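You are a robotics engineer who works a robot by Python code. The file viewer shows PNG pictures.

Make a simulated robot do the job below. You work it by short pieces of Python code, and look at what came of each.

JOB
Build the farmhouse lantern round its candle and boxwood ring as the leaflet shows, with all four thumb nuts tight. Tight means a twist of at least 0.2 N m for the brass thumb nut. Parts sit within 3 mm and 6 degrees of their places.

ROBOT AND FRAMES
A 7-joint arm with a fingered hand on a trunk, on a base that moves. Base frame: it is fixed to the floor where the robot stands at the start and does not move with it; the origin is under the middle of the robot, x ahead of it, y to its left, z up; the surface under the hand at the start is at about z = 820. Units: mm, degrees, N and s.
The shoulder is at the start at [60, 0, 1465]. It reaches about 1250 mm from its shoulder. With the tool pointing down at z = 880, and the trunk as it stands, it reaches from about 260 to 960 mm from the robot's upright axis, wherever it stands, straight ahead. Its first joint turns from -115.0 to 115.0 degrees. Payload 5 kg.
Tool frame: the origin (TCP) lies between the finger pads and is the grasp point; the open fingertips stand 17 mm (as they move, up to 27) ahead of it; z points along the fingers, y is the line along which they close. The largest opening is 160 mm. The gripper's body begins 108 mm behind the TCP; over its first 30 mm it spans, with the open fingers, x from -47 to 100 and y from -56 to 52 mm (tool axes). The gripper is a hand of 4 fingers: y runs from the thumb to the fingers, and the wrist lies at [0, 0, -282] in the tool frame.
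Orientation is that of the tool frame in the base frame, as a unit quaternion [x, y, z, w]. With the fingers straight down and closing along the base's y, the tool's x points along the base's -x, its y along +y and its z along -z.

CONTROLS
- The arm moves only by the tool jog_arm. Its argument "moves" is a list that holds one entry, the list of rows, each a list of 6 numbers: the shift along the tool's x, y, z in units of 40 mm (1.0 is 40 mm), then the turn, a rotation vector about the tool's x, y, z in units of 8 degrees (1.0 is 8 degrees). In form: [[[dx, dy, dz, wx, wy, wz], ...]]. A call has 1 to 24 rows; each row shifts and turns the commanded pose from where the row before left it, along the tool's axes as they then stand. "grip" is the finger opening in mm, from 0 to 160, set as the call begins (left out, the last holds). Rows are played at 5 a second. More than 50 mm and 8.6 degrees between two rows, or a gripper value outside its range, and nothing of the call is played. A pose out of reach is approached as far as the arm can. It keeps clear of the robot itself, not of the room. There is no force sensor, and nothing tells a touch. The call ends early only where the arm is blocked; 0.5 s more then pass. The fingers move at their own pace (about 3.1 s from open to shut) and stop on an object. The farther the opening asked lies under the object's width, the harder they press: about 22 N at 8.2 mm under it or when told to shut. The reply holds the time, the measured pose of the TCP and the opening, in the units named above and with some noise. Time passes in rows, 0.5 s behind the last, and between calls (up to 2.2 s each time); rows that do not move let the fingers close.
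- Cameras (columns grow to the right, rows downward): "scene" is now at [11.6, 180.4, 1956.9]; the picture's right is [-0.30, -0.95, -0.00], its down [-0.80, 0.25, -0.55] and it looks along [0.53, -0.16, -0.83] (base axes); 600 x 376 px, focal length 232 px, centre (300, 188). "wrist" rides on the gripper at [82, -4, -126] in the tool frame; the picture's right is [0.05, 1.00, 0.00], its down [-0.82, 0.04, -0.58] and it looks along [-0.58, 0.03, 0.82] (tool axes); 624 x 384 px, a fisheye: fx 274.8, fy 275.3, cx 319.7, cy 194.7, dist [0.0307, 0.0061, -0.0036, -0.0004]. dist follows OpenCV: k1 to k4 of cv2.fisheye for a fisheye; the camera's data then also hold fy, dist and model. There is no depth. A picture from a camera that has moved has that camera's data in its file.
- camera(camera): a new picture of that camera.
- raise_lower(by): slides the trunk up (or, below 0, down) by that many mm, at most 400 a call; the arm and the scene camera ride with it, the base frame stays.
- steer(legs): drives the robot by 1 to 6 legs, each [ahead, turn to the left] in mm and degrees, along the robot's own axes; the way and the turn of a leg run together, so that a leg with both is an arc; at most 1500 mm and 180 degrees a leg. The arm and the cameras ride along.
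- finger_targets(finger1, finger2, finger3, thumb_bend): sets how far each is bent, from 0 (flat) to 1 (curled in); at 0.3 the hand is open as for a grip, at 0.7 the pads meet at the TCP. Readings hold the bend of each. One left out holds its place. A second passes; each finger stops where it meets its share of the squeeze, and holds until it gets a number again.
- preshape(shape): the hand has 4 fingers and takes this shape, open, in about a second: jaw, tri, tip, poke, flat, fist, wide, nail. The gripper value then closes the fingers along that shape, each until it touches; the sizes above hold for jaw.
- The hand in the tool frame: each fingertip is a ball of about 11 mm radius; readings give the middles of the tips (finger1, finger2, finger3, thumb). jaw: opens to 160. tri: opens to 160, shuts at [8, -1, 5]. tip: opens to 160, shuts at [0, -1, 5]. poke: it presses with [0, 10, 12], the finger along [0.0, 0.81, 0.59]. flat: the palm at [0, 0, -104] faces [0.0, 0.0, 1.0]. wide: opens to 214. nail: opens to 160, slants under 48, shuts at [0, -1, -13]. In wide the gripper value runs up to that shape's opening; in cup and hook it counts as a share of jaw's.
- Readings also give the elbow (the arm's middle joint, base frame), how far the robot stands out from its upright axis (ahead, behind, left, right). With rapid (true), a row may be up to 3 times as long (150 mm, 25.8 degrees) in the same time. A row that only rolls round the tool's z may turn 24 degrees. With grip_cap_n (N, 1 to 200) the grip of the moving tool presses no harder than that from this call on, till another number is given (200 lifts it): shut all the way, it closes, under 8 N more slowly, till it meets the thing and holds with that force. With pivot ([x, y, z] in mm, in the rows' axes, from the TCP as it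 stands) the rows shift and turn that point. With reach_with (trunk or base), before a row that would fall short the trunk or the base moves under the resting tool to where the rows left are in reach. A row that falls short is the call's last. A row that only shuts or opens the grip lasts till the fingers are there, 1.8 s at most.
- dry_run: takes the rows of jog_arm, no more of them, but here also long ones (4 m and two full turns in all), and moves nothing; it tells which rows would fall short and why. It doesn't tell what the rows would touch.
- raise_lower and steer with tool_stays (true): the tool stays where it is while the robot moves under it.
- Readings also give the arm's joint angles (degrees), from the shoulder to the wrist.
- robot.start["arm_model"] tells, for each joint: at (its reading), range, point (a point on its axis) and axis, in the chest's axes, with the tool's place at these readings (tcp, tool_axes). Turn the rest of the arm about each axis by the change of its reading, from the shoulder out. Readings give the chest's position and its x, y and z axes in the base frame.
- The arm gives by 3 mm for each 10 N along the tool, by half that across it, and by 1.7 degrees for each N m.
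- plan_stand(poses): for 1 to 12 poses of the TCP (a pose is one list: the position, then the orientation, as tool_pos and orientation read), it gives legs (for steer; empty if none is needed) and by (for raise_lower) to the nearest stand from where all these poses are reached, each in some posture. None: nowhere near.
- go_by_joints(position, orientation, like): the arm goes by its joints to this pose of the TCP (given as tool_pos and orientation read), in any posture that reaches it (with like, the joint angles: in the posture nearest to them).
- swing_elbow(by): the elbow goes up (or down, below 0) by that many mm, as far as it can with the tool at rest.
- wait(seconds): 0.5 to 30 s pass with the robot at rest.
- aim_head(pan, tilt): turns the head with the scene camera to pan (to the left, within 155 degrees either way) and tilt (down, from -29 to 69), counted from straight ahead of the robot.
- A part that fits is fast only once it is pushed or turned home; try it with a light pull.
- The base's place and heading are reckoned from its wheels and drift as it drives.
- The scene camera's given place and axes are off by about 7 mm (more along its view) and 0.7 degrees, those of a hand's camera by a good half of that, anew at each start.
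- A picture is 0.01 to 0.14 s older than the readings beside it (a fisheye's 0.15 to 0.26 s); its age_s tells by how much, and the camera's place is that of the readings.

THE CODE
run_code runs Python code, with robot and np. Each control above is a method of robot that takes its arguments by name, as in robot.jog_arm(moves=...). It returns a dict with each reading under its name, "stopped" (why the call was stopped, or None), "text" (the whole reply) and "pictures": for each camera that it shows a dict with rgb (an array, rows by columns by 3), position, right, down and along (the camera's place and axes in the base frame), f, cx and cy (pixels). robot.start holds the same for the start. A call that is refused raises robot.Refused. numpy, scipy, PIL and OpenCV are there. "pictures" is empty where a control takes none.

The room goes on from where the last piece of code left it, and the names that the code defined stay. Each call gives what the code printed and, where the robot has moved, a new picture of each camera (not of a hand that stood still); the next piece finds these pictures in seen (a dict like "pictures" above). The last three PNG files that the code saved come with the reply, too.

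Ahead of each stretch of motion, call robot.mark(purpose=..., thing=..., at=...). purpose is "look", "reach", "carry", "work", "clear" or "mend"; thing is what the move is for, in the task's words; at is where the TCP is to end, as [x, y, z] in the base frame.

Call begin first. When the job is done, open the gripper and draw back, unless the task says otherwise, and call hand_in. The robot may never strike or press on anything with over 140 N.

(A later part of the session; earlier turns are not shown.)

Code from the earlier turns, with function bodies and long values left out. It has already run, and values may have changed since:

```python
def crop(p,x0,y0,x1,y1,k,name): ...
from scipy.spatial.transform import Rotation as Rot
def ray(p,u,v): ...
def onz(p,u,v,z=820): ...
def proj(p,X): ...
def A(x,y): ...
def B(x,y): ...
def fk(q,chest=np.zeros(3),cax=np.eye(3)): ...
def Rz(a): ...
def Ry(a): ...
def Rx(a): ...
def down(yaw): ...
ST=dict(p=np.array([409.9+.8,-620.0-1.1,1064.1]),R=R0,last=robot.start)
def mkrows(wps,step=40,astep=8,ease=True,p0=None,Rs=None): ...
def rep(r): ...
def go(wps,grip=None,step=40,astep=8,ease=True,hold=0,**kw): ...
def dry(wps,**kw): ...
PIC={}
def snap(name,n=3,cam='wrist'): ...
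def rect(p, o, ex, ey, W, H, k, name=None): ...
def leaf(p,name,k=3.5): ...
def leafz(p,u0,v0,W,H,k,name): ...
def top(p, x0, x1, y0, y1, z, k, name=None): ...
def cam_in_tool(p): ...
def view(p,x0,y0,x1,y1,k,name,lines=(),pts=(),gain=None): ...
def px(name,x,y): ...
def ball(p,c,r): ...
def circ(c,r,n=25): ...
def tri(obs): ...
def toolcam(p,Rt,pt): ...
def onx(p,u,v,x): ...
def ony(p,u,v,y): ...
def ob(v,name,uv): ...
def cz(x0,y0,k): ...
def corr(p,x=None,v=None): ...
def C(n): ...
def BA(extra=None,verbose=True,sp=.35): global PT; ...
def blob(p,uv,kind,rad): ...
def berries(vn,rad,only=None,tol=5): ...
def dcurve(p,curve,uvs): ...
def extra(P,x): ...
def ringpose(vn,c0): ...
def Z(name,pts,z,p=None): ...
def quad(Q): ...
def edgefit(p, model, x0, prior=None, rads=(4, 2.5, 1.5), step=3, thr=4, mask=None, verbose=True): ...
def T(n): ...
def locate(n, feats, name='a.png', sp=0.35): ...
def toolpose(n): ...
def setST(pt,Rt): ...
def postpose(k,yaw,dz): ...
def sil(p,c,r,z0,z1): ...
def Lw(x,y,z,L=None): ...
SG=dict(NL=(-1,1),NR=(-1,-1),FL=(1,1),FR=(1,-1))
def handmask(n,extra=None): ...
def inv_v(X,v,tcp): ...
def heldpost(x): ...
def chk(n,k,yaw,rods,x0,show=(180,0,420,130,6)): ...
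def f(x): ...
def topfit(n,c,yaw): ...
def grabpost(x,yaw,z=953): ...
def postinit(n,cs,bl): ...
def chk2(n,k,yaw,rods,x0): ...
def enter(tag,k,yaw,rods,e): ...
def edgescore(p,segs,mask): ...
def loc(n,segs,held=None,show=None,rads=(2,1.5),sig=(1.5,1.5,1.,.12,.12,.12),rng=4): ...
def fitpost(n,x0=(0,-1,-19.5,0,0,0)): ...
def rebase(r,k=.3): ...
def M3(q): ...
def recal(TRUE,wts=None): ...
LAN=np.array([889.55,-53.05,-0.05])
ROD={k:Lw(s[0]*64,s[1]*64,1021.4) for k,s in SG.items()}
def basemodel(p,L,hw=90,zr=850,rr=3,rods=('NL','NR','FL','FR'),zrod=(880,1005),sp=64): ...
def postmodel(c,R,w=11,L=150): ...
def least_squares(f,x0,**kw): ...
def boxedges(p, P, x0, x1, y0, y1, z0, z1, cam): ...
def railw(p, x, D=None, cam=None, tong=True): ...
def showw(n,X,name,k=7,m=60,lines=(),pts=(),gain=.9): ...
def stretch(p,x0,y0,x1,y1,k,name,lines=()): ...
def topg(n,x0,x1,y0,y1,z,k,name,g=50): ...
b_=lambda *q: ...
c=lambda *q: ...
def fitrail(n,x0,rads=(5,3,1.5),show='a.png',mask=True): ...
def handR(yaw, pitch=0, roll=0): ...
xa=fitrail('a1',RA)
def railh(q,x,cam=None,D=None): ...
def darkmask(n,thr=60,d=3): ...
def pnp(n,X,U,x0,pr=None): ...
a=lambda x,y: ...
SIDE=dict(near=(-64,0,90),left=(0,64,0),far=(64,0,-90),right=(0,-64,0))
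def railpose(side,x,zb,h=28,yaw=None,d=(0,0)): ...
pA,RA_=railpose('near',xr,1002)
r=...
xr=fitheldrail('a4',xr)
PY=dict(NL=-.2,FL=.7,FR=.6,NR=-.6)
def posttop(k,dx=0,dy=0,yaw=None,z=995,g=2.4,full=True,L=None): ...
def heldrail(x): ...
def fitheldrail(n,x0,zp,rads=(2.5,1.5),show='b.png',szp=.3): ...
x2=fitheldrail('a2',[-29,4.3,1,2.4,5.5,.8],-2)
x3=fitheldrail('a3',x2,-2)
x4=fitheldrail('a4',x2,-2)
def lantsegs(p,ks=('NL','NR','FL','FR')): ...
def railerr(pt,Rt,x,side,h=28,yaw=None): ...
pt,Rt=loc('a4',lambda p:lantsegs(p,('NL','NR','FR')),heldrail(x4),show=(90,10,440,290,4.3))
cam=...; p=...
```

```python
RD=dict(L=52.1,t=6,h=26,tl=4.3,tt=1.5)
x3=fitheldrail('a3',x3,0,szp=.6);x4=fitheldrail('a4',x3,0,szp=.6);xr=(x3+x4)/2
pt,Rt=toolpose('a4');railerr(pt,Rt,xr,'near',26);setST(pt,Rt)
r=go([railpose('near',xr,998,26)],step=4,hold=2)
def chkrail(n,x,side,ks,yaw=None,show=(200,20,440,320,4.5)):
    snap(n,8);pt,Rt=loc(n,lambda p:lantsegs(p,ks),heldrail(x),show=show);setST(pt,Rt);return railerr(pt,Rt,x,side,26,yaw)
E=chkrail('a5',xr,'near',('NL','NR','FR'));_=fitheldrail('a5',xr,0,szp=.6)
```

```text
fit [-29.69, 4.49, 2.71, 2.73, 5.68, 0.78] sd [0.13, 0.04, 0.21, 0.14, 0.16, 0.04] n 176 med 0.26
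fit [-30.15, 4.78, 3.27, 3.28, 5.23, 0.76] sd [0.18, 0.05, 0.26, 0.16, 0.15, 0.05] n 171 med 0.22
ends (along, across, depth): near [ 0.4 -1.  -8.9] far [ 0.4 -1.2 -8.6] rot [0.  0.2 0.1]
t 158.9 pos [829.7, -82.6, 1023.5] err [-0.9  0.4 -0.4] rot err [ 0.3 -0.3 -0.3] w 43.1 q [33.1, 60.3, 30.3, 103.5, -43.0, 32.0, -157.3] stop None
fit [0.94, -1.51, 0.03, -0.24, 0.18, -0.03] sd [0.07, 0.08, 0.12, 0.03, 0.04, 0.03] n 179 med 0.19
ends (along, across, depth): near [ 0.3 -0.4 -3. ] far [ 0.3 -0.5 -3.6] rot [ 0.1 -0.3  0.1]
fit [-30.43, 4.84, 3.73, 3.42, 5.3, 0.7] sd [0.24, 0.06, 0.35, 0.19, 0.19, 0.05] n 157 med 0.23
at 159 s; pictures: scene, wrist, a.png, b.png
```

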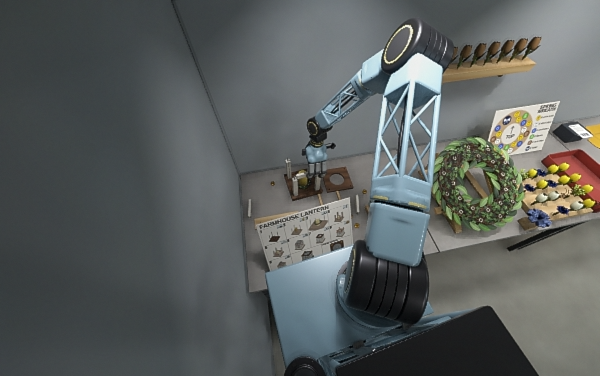

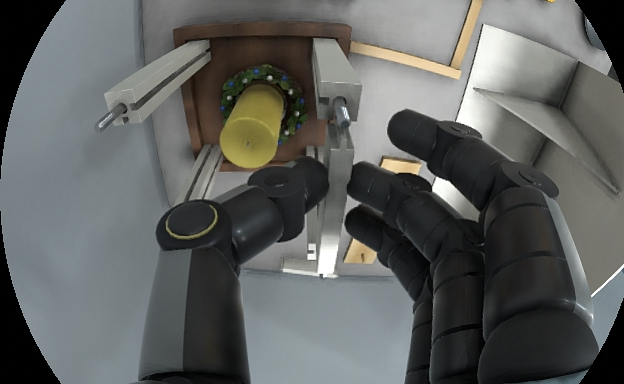

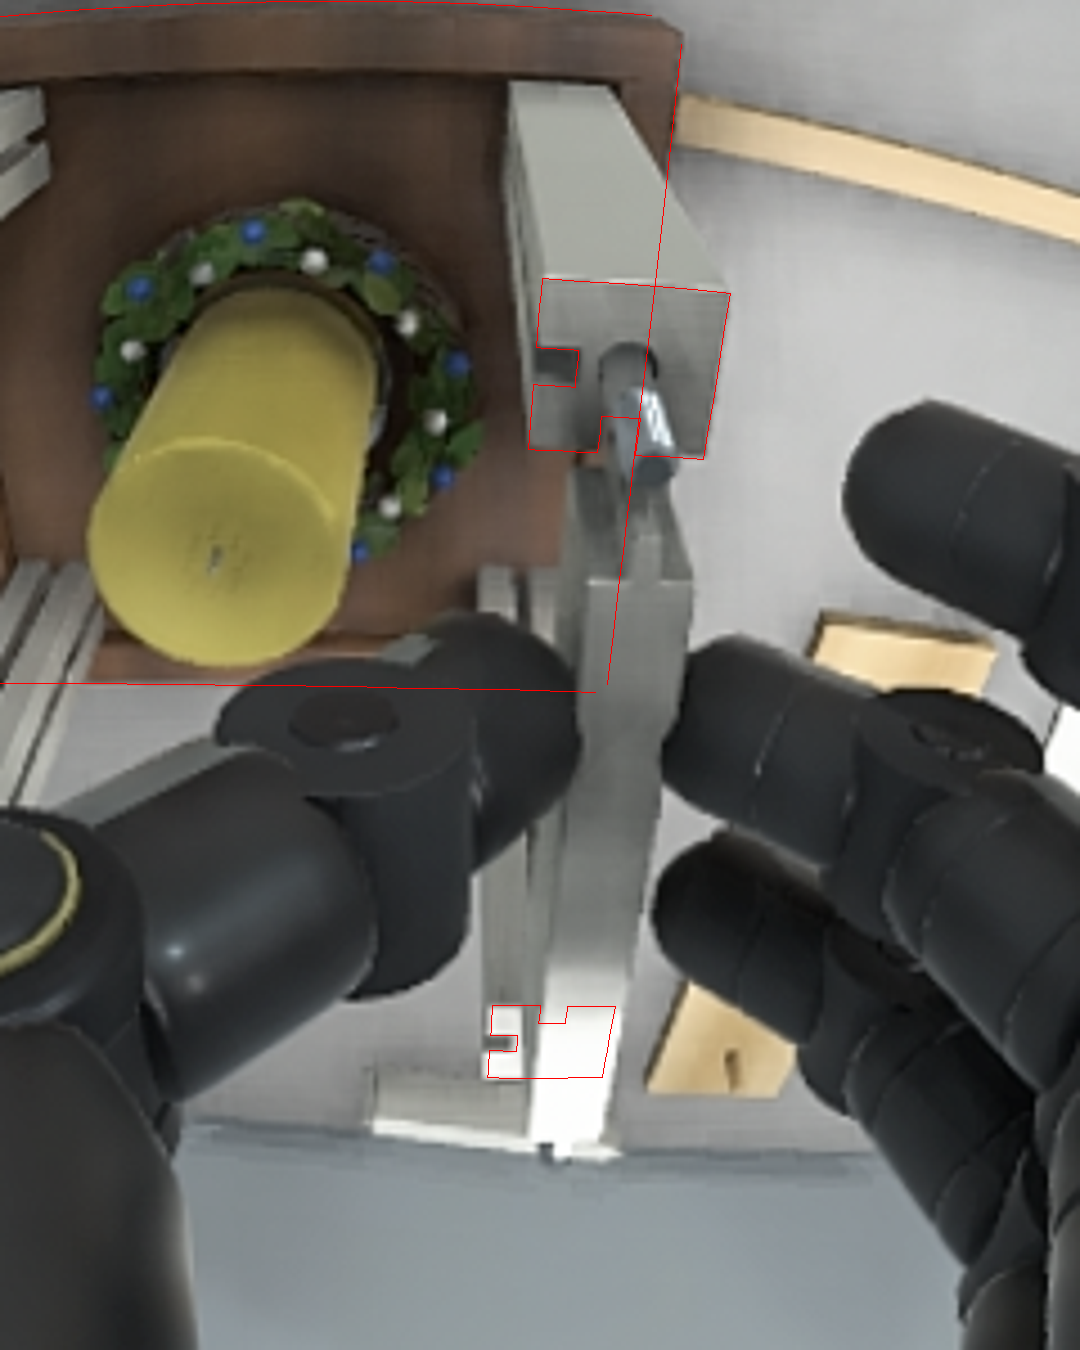

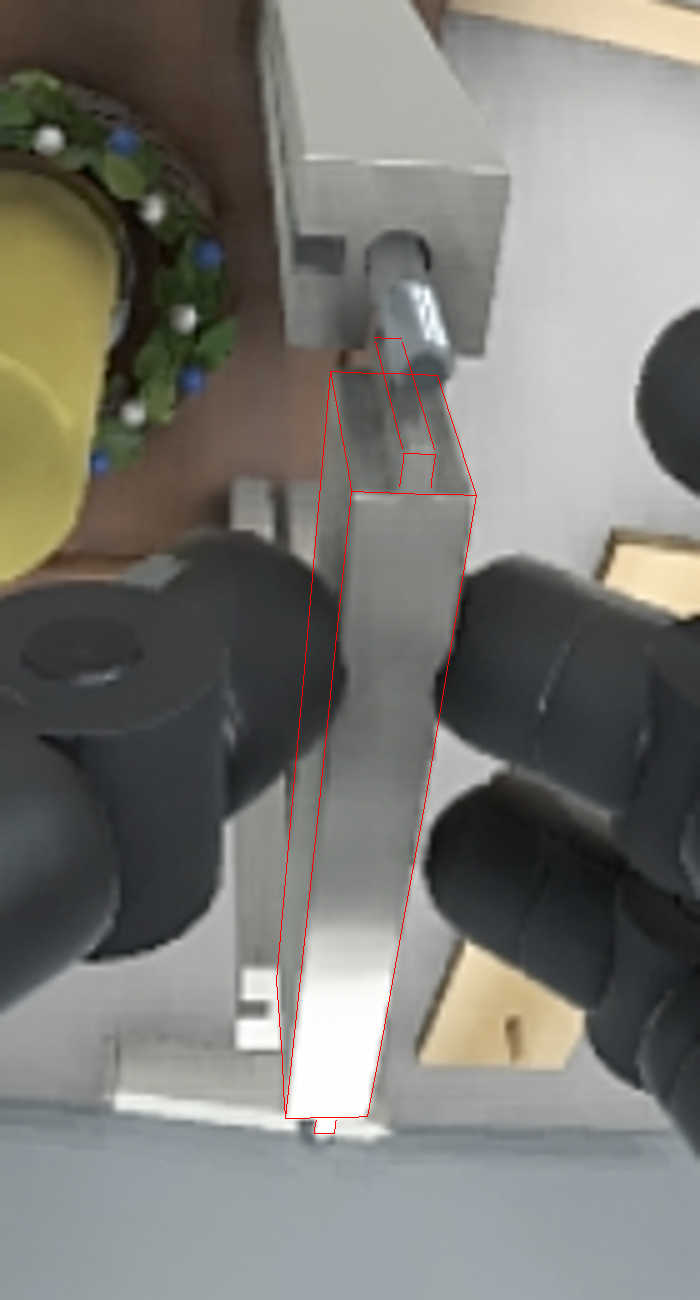

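```python
r=go([railpose('near',xr,996.5,26),railpose('near',xr,988,26)],step=3,hold=2)
E=chkrail('a6',xr,'near',('NL','NR','FR'));_=fitheldrail('a6',xr,0,szp=.6)
```

```text
t 160.4 pos [831.2, -81.5, 1013.4] err [ 0.6  1.5 -0.5] rot err [-0.2  0.  -0.1] w 43.1 q [32.1, 61.0, 29.4, 103.0, -43.6, 31.6, -156.5] stop None
fit [1.5, 0.87, 0.23, -0.13, 0.1, 0.04] sd [0.07, 0.07, 0.12, 0.03, 0.04, 0.03] n 185 med 0.22
ends (along, across, depth): near [-1.3 -0.7  6.1] far [-1.3 -1.   6.5] rot [-0.   0.2  0.1]
fit [-30.28, 4.8, 3.44, 3.25, 5.34, 0.65] sd [0.23, 0.05, 0.32, 0.21, 0.16, 0.06] n 144 med 0.21
at 160 s; pictures: scene, wrist, a.png, b.png
```

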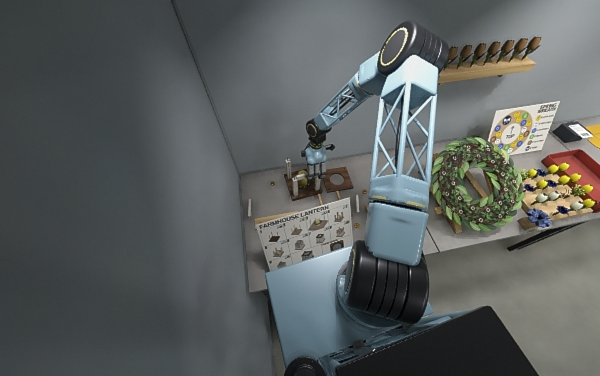

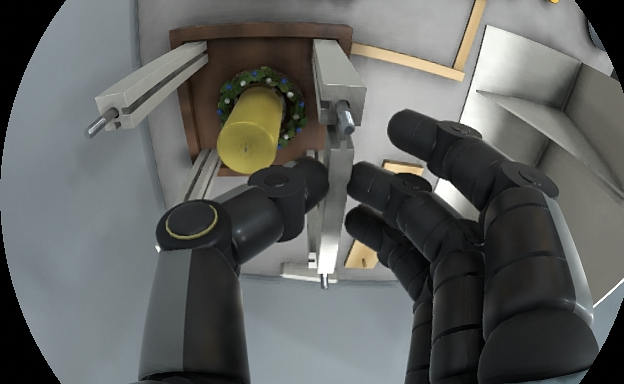

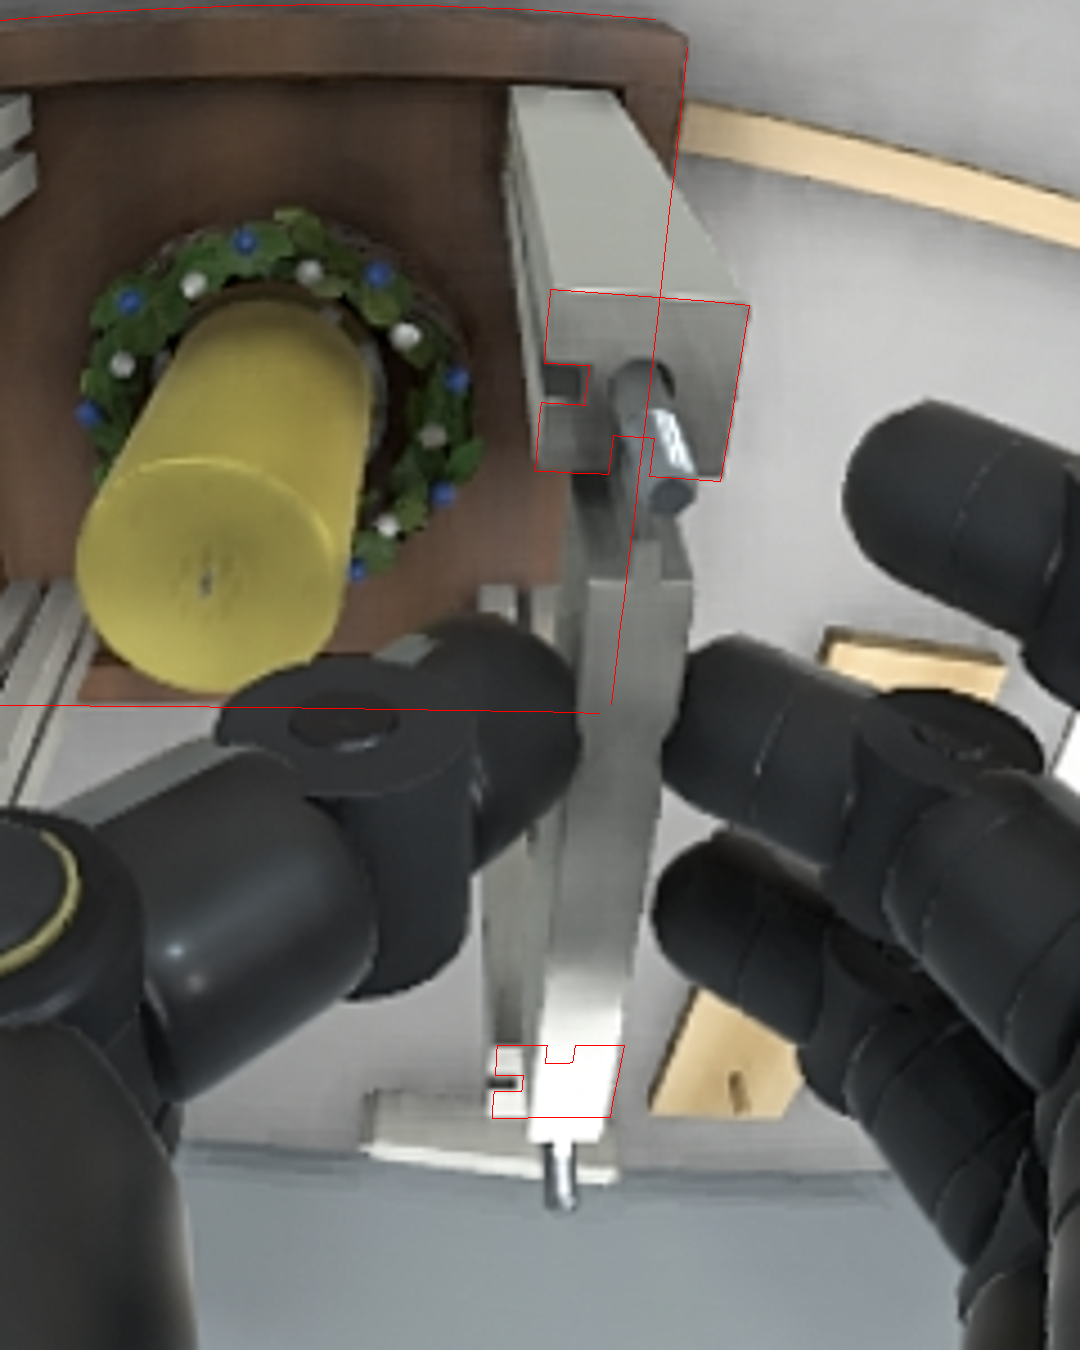

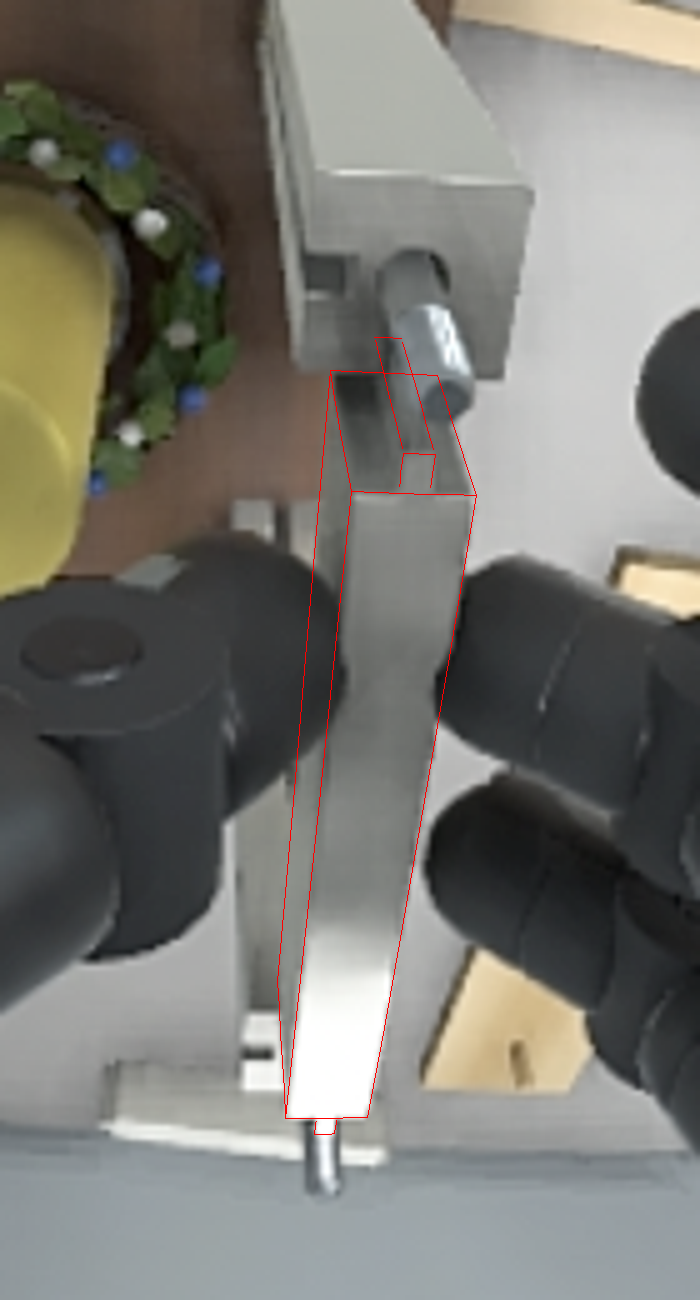

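```python
import inspect
print(ST['p'], ST['R'].as_quat() if hasattr(ST['R'],'as_quat') else ST['R'])
print(xr)
```

```text
[ 831.4  -81.7 1014.6] [ 0.7 -0.7 -0.1 -0. ]
[-29.9   4.6   3.    3.    5.5   0.8]
at 160 s; pictures: none, as the robot has not moved
```

```python
p,R=railpose('near',xr,908,26);print(p,ST['p'],(R*ST['R'].inv()).as_rotvec(degrees=True))
robot.mark(purpose='carry',thing='bottom rail (first) down the grooves',at=list(map(float,p)))
r=go([(p,R)],step=14,hold=1)
snap('a7',6);snap('s',2,'scene')
view(C('a7'),150,0,500,384,3,'a.png',gain=.9)
```

```text
[830.6 -83.  933.9] [ 831.4  -81.7 1014.6] [ 0.2 -0.   0.1]
t 162.4 pos [828.8, -84.2, 932.7] err [-1.8 -1.2 -1.2] rot err [-0.2  0.  -0.1] w 43.1 q [29.5, 68.5, 25.4, 99.0, -46.7, 27.2, -155.1] stop None
at 162 s; pictures: scene, wrist, a.png
```

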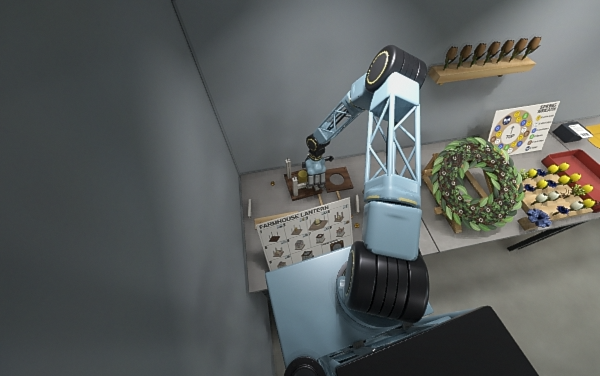

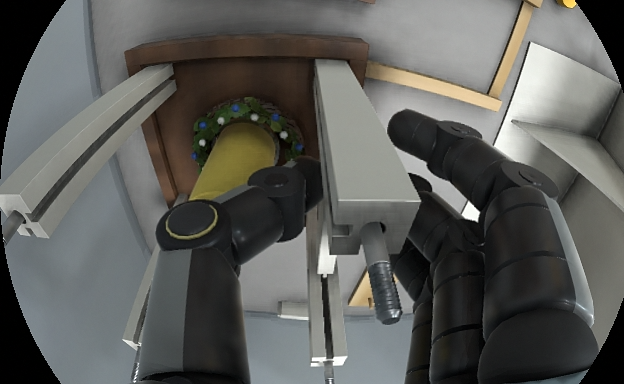

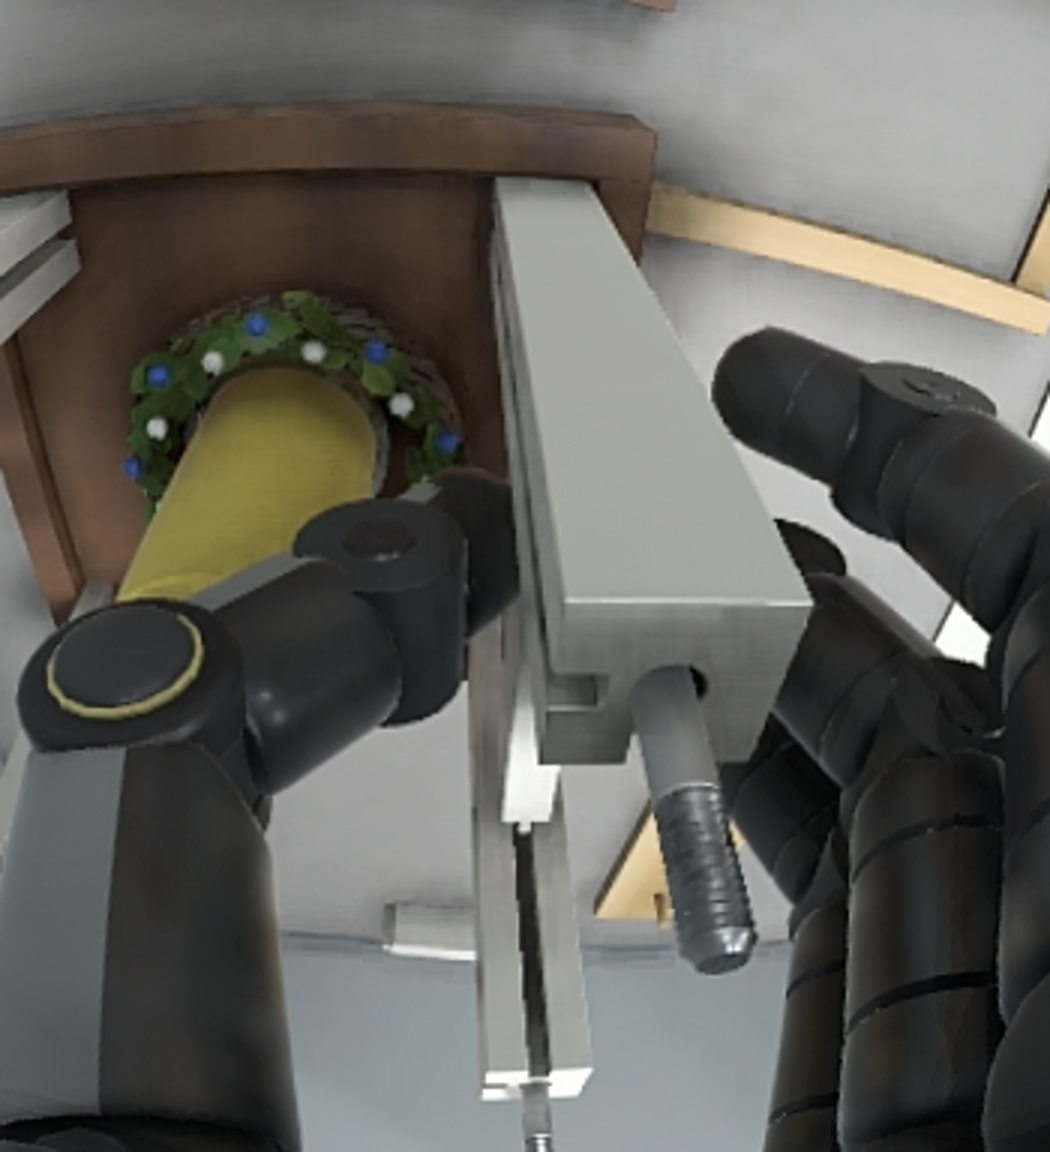

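```python
q=T('a7');view(q,260,50,400,384,3.2,'b.png',lines=railh(q,xr),gain=.8)
q=T('a6');view(q,260,50,400,384,3.2,'a.png',lines=railh(q,xr),gain=.8)
r=ST['last'];print(r['text'])
```

```text
clock: 162.4
tool_pos: [828.8, -84.2, 932.7]
orientation: [0.71, -0.702, -0.051, -0.014]
gripper_width: 43.1
shape: fingers
bend: [0.56, 0.67, 0.64, 0.69]
fingertips: [[29.5, 38.3, 5.6], [-0.1, 18.8, 3.8], [-29.5, 23.5, 6.0], [-0.4, -11.3, 2.5]]
joint angles: [29.5, 68.5, 25.4, 99.0, -46.7, 27.2, -155.1]
elbow: [634.3, -219.4, 1612.7]
joints allow a turn about the tool's z of: [360.0, -30.0]
trunk travel left (down, up): [-821.0, 169.0]
robot x, y, heading: [150.0, -2.5, -0.1]
stands out: [760.0, 310.0, 350.0, 350.0]
chest position: [150.7, -0.8, 1464.9]
chest axes: [[1.0, -0.0006, -0.0001], [0.0006, 1.0, 0.0], [0.0001, 0.0, 1.0]]
head pan, tilt: [-17.3, 56.6]
at 162 s; pictures: b.png, a.png
```

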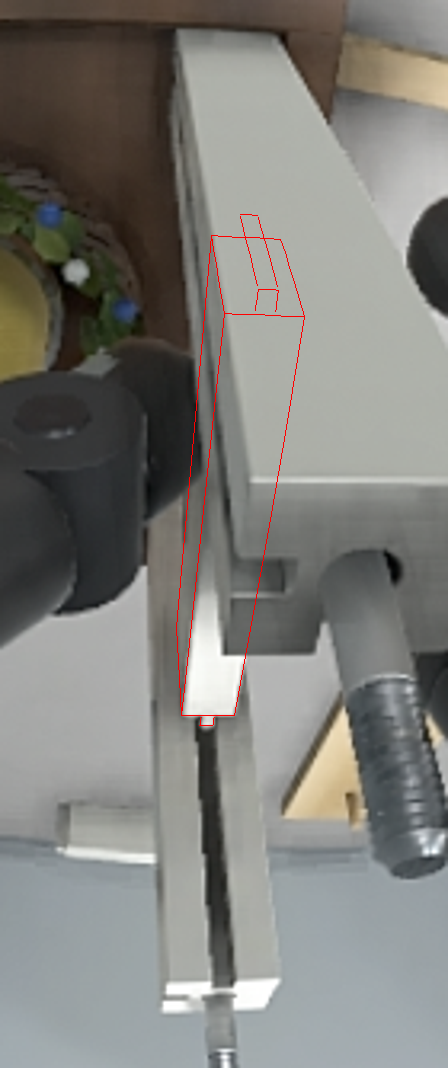

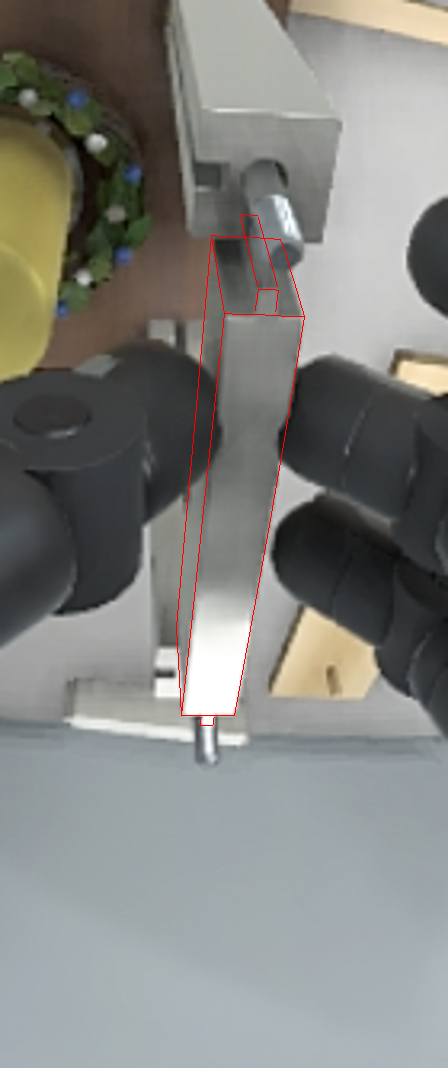

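```python
robot.mark(purpose='clear',thing='bottom rail (first)',at=[830.,-83.,934.])
r=robot.finger_targets(finger1=0.55,finger2=0.61,finger3=0.61,thumb_bend=0.64);print(r['text'])
snap('a8',6)
view(C('a8'),150,0,500,384,3,'a.png',gain=.9)
```

```text
clock: 163.6
tool_pos: [829.0, -84.2, 932.6]
orientation: [0.71, -0.703, -0.05, -0.015]
gripper_width: 56.7
shape: fingers
bend: [0.55, 0.61, 0.61, 0.63]
fingertips: [[30.0, 39.5, 5.6], [0.3, 28.7, 6.3], [-30.2, 29.1, 6.4], [-0.2, -24.8, 3.7]]
joint angles: [29.5, 68.5, 25.4, 99.0, -46.7, 27.2, -155.1]
elbow: [635.6, -220.8, 1611.9]
trunk travel left (down, up): [-821.0, 169.0]
robot x, y, heading: [150.0, -2.5, -0.1]
stands out: [761.0, 310.0, 350.0, 350.0]
chest position: [150.8, -0.8, 1464.9]
chest axes: [[1.0, -0.0006, -0.0001], [0.0006, 1.0, 0.0], [0.0001, 0.0, 1.0]]
head pan, tilt: [-17.3, 56.6]
at 164 s; pictures: scene, wrist, a.png
```

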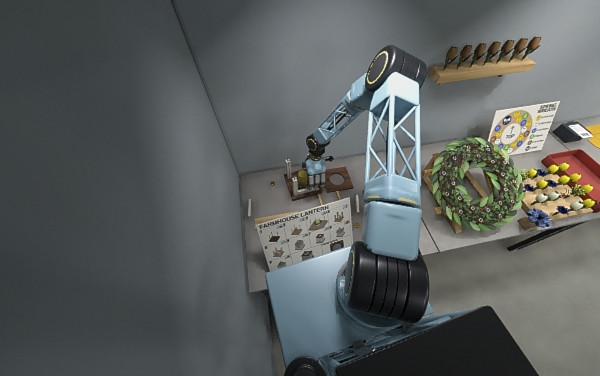

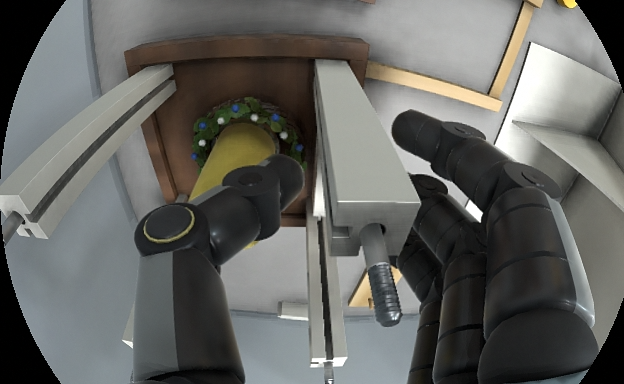

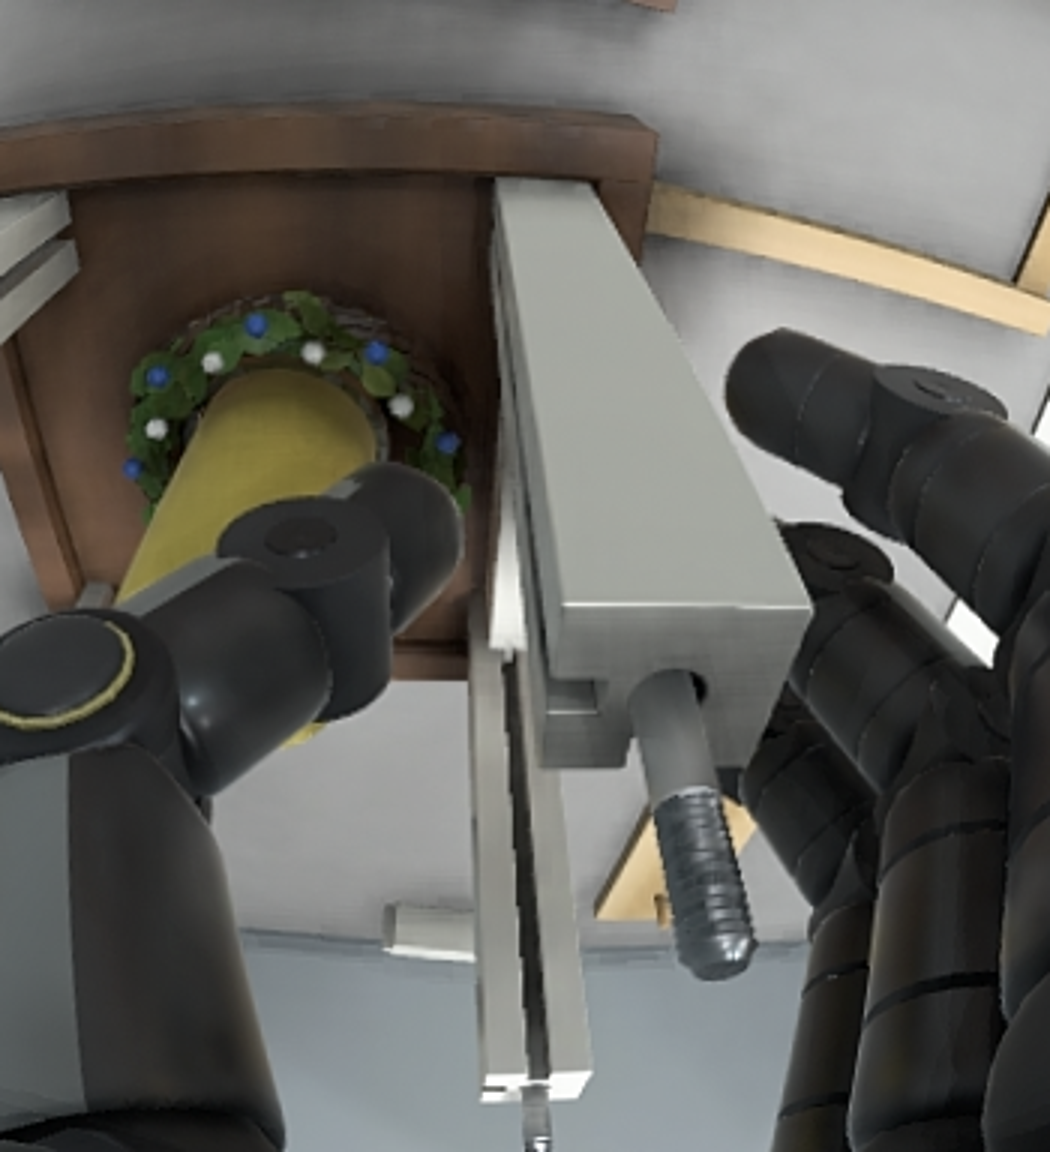

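```python
pt,Rt=loc('a8',lambda p:lantsegs(p,['NL','NR','FL','FR']),None,show=None);print(pt,ST['p'])
p=C('a8')
view(p,280,60,380,260,5,'a.png',lines=railw(p,[0,0,0],cam=np.array([100,-3,200.]))[:0]+[(Lw(-64+a,b,871),Lw(-64+c,d,871)) for a,b,c,d in[(-6,52,6,52),(6,52,6,-52),(-6,52,-6,-52)]]+[(Lw(-58,52,845),Lw(-58,52,871))],gain=.8)
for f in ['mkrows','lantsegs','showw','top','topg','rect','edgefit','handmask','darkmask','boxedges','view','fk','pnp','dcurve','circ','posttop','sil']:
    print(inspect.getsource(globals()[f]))
print(SIDE,RD,ROD,list(PIC.keys()))
```

```text
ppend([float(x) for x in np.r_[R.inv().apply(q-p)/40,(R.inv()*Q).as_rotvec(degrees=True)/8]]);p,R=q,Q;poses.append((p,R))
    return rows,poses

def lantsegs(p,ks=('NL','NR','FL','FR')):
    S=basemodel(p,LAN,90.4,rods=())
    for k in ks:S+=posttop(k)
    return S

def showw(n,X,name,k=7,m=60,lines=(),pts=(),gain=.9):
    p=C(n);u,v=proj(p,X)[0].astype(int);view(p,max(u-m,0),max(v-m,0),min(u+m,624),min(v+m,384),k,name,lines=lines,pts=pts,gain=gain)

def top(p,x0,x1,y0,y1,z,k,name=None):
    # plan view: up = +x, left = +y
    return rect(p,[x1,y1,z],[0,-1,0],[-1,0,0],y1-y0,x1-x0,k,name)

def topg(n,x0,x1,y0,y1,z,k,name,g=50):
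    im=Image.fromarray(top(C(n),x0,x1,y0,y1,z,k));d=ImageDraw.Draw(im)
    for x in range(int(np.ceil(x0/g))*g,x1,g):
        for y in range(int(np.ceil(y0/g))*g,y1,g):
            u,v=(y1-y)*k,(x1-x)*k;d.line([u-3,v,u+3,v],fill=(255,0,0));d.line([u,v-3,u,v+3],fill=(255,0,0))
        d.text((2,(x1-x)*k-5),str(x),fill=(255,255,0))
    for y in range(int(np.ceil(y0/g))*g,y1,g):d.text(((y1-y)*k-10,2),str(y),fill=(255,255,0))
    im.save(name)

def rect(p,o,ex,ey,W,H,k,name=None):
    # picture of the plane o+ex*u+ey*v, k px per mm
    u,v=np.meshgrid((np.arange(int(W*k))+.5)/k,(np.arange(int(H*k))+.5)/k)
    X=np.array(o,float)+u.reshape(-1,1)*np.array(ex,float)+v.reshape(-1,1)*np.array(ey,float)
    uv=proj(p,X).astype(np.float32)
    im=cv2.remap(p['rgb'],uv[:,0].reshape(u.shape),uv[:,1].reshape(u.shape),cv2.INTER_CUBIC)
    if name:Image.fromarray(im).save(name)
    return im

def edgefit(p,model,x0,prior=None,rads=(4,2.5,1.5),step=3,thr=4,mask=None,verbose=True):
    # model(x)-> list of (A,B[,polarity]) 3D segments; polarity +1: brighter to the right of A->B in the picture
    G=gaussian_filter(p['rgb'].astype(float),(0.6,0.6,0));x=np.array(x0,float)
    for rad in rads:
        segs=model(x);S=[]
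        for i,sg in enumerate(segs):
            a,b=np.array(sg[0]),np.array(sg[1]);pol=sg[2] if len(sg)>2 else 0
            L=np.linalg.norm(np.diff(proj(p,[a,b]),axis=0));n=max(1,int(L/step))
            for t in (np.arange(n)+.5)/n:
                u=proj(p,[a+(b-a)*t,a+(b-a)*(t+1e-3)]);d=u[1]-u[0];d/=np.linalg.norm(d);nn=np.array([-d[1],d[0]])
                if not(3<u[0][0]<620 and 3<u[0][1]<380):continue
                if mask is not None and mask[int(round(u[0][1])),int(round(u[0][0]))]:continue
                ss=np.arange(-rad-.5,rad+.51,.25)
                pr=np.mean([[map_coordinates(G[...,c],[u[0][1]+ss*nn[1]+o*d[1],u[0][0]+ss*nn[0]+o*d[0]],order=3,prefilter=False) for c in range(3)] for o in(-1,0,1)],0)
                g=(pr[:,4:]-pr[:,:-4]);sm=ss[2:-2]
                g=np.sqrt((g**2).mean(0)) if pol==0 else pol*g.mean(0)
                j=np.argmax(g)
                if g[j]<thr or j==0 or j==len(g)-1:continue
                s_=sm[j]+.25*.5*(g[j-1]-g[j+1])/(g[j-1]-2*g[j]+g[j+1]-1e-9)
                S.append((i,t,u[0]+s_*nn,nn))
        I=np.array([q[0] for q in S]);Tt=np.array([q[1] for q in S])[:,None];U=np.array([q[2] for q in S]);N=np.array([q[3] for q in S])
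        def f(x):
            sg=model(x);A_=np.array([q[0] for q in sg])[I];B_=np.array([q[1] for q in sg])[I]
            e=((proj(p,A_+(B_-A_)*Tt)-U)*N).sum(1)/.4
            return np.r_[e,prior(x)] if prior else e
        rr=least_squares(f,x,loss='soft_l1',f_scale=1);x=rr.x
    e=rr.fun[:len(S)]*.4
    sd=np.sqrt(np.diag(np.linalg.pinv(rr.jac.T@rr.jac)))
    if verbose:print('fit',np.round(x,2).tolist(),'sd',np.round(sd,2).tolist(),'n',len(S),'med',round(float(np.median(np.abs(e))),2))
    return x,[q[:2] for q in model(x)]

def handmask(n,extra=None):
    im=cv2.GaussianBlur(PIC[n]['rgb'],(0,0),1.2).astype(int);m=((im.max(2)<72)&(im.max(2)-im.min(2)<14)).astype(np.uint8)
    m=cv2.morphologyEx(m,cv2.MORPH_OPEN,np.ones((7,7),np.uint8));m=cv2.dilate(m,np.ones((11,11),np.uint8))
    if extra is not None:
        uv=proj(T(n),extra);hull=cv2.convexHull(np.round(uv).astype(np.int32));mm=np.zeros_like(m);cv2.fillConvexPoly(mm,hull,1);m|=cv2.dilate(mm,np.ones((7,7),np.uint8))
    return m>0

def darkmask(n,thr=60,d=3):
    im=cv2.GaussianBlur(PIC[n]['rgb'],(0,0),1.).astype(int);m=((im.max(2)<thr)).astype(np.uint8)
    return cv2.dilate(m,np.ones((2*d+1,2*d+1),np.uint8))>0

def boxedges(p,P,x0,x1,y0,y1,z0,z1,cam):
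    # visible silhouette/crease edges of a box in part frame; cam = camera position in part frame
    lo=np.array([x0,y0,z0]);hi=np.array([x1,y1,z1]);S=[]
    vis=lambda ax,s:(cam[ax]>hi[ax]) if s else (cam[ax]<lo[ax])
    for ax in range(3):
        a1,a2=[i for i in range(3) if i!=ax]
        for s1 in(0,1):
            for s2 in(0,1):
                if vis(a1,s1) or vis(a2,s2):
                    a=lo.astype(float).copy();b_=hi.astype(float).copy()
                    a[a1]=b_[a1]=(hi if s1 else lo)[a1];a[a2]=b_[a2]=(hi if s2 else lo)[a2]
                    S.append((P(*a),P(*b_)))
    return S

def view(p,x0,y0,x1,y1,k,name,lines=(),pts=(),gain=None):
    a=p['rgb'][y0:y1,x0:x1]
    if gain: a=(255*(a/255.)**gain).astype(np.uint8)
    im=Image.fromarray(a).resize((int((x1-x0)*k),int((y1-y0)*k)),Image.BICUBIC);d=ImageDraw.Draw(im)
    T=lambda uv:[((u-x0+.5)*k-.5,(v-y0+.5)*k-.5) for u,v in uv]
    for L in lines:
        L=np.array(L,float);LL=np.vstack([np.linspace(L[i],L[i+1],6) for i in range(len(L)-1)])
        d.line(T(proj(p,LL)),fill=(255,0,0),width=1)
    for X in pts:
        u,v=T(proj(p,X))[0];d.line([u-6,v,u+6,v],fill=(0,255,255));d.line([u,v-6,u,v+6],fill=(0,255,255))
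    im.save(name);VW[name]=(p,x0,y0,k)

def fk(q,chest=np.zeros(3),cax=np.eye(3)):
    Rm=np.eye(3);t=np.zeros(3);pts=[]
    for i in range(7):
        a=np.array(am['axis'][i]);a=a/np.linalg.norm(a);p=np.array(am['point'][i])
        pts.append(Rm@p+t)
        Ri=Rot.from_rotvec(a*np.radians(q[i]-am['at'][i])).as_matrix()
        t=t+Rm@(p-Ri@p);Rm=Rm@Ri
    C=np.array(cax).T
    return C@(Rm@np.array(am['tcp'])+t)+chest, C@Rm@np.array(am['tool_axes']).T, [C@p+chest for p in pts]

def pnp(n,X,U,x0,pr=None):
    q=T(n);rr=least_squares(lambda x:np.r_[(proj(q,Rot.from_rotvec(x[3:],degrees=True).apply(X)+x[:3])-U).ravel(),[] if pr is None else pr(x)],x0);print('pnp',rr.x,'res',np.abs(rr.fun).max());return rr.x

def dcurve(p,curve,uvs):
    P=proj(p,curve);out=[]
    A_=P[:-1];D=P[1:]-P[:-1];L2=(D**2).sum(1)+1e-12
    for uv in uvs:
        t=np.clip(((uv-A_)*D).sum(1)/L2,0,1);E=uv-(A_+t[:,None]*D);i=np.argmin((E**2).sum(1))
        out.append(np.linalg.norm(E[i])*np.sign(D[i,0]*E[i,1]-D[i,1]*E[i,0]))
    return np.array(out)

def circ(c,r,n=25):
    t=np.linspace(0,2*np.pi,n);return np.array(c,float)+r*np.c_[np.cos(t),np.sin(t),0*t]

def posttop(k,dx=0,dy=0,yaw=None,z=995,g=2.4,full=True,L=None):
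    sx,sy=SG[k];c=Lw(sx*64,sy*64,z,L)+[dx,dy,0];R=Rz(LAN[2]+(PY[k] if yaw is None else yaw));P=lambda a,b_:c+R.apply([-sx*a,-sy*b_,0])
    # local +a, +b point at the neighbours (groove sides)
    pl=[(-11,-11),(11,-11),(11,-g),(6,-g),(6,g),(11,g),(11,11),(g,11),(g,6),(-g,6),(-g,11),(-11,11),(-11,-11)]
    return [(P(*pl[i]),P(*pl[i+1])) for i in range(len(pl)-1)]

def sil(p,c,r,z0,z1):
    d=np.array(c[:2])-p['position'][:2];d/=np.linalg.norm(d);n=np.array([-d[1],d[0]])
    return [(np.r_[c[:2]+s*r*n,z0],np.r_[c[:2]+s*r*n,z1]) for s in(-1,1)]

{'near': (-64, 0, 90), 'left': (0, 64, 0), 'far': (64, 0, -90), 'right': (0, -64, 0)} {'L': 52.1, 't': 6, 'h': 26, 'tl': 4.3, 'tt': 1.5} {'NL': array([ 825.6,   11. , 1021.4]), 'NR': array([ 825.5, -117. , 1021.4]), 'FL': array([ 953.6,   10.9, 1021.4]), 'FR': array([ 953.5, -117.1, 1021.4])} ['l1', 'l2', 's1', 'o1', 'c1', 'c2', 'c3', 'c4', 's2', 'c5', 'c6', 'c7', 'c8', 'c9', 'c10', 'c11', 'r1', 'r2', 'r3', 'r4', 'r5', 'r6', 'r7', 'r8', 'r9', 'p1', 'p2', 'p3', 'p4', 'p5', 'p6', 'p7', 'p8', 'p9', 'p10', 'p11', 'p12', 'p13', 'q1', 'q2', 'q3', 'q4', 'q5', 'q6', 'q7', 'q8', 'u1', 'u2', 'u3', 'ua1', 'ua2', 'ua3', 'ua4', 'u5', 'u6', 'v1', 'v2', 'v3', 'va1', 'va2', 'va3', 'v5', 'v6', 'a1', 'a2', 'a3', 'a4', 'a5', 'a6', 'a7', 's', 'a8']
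at 164 s; pictures: a.png
```

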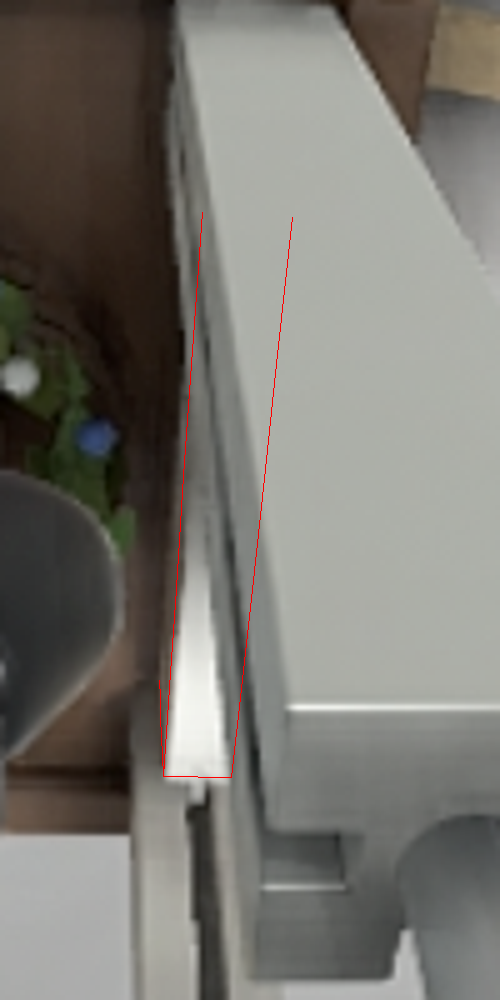

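```python
setST(pt,Rt)
def endpose(c,a,z=837.,pitch=5):
    R=handR(a+90+12.86,pitch);return np.r_[c,z]-R.apply([-15,-1,5]),R
pB,RB=endpose([823,274],-12.4);print(pB)
p0=ST['p'].copy()
w=[(np.r_[p0[:2],1055],None),(np.array([826,60,1060]),handR(90,3)),(np.array([824,215,1000]),RB),(pB+[0,-10,70],RB)]
dry(w)
```

```text
[822.1 258.6 840.7]
every row is in reach
fingertips at the last pose, as now bent (base frame): [[782.0, 220.0, 903.0], [792.0, 250.0, 905.0], [792.0, 280.0, 908.0], [846.0, 250.0, 907.0]]
at 164 s; pictures: scene, wrist
```

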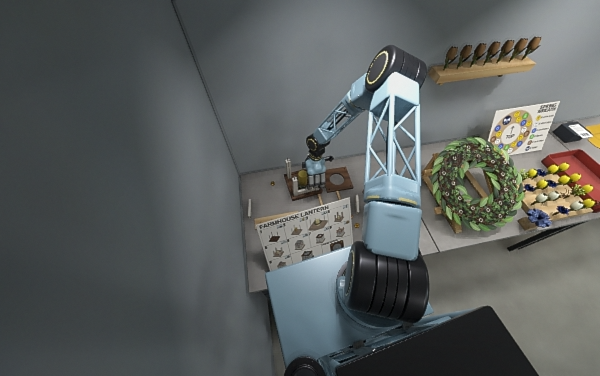

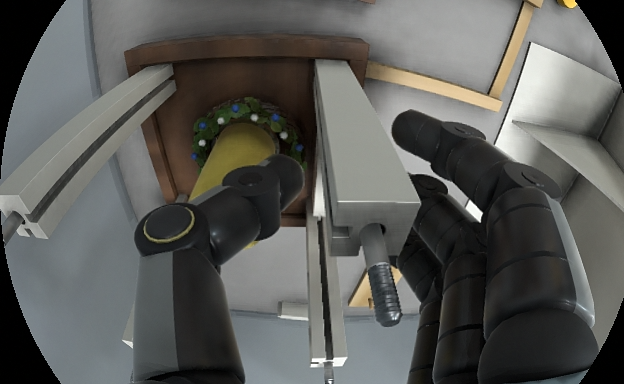

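```python
pB,RB=endpose([823,274],-12.4,838.)
robot.mark(purpose='clear',thing='bottom rail (first)',at=[float(p0[0]),float(p0[1]),1055.])
go([(np.r_[p0[:2],1055],None)],step=40)
robot.mark(purpose='reach',thing='bottom rail (second, by the wall)',at=list(map(float,pB)))
r=go([(np.array([826,60,1060]),handR(90,3)),(np.array([824,205,1000]),RB),(pB+[0,-10,65],RB)],grip=132,step=45,hold=1)
snap('b1',6);print(r['fingertips'],r['elbow'])
xB=fitrail('b1',[823,274,-12.4])
```

```text
t 165.1 pos [830.8, -82.8, 1054.4] err [ 1.2  1.8 -0.6] rot err [-0.1 -0.1  0. ] w 56.7 q [34.2, 57.6, 32.2, 104.7, -42.4, 34.3, -157.2] stop None
t 167.9 pos [821.8, 248.1, 905.9] err [-0.3 -0.5 -0.8] rot err [ 0.1 -0.3  0.1] w 132.1 q [-4.5, 70.2, 20.2, 95.9, -46.2, 19.6, -124.9] stop None
[[29.9, 76.0, 6.1], [0.1, 75.2, 7.1], [-29.7, 75.7, 7.7], [0.2, -79.1, 4.3]] [691.1, 49.0, 1595.5]
fit [820.72, 273.44, -12.1] sd [0.13, 0.11, 0.19] n 23 med 0.16
at 168 s; pictures: scene, wrist, a.png
```

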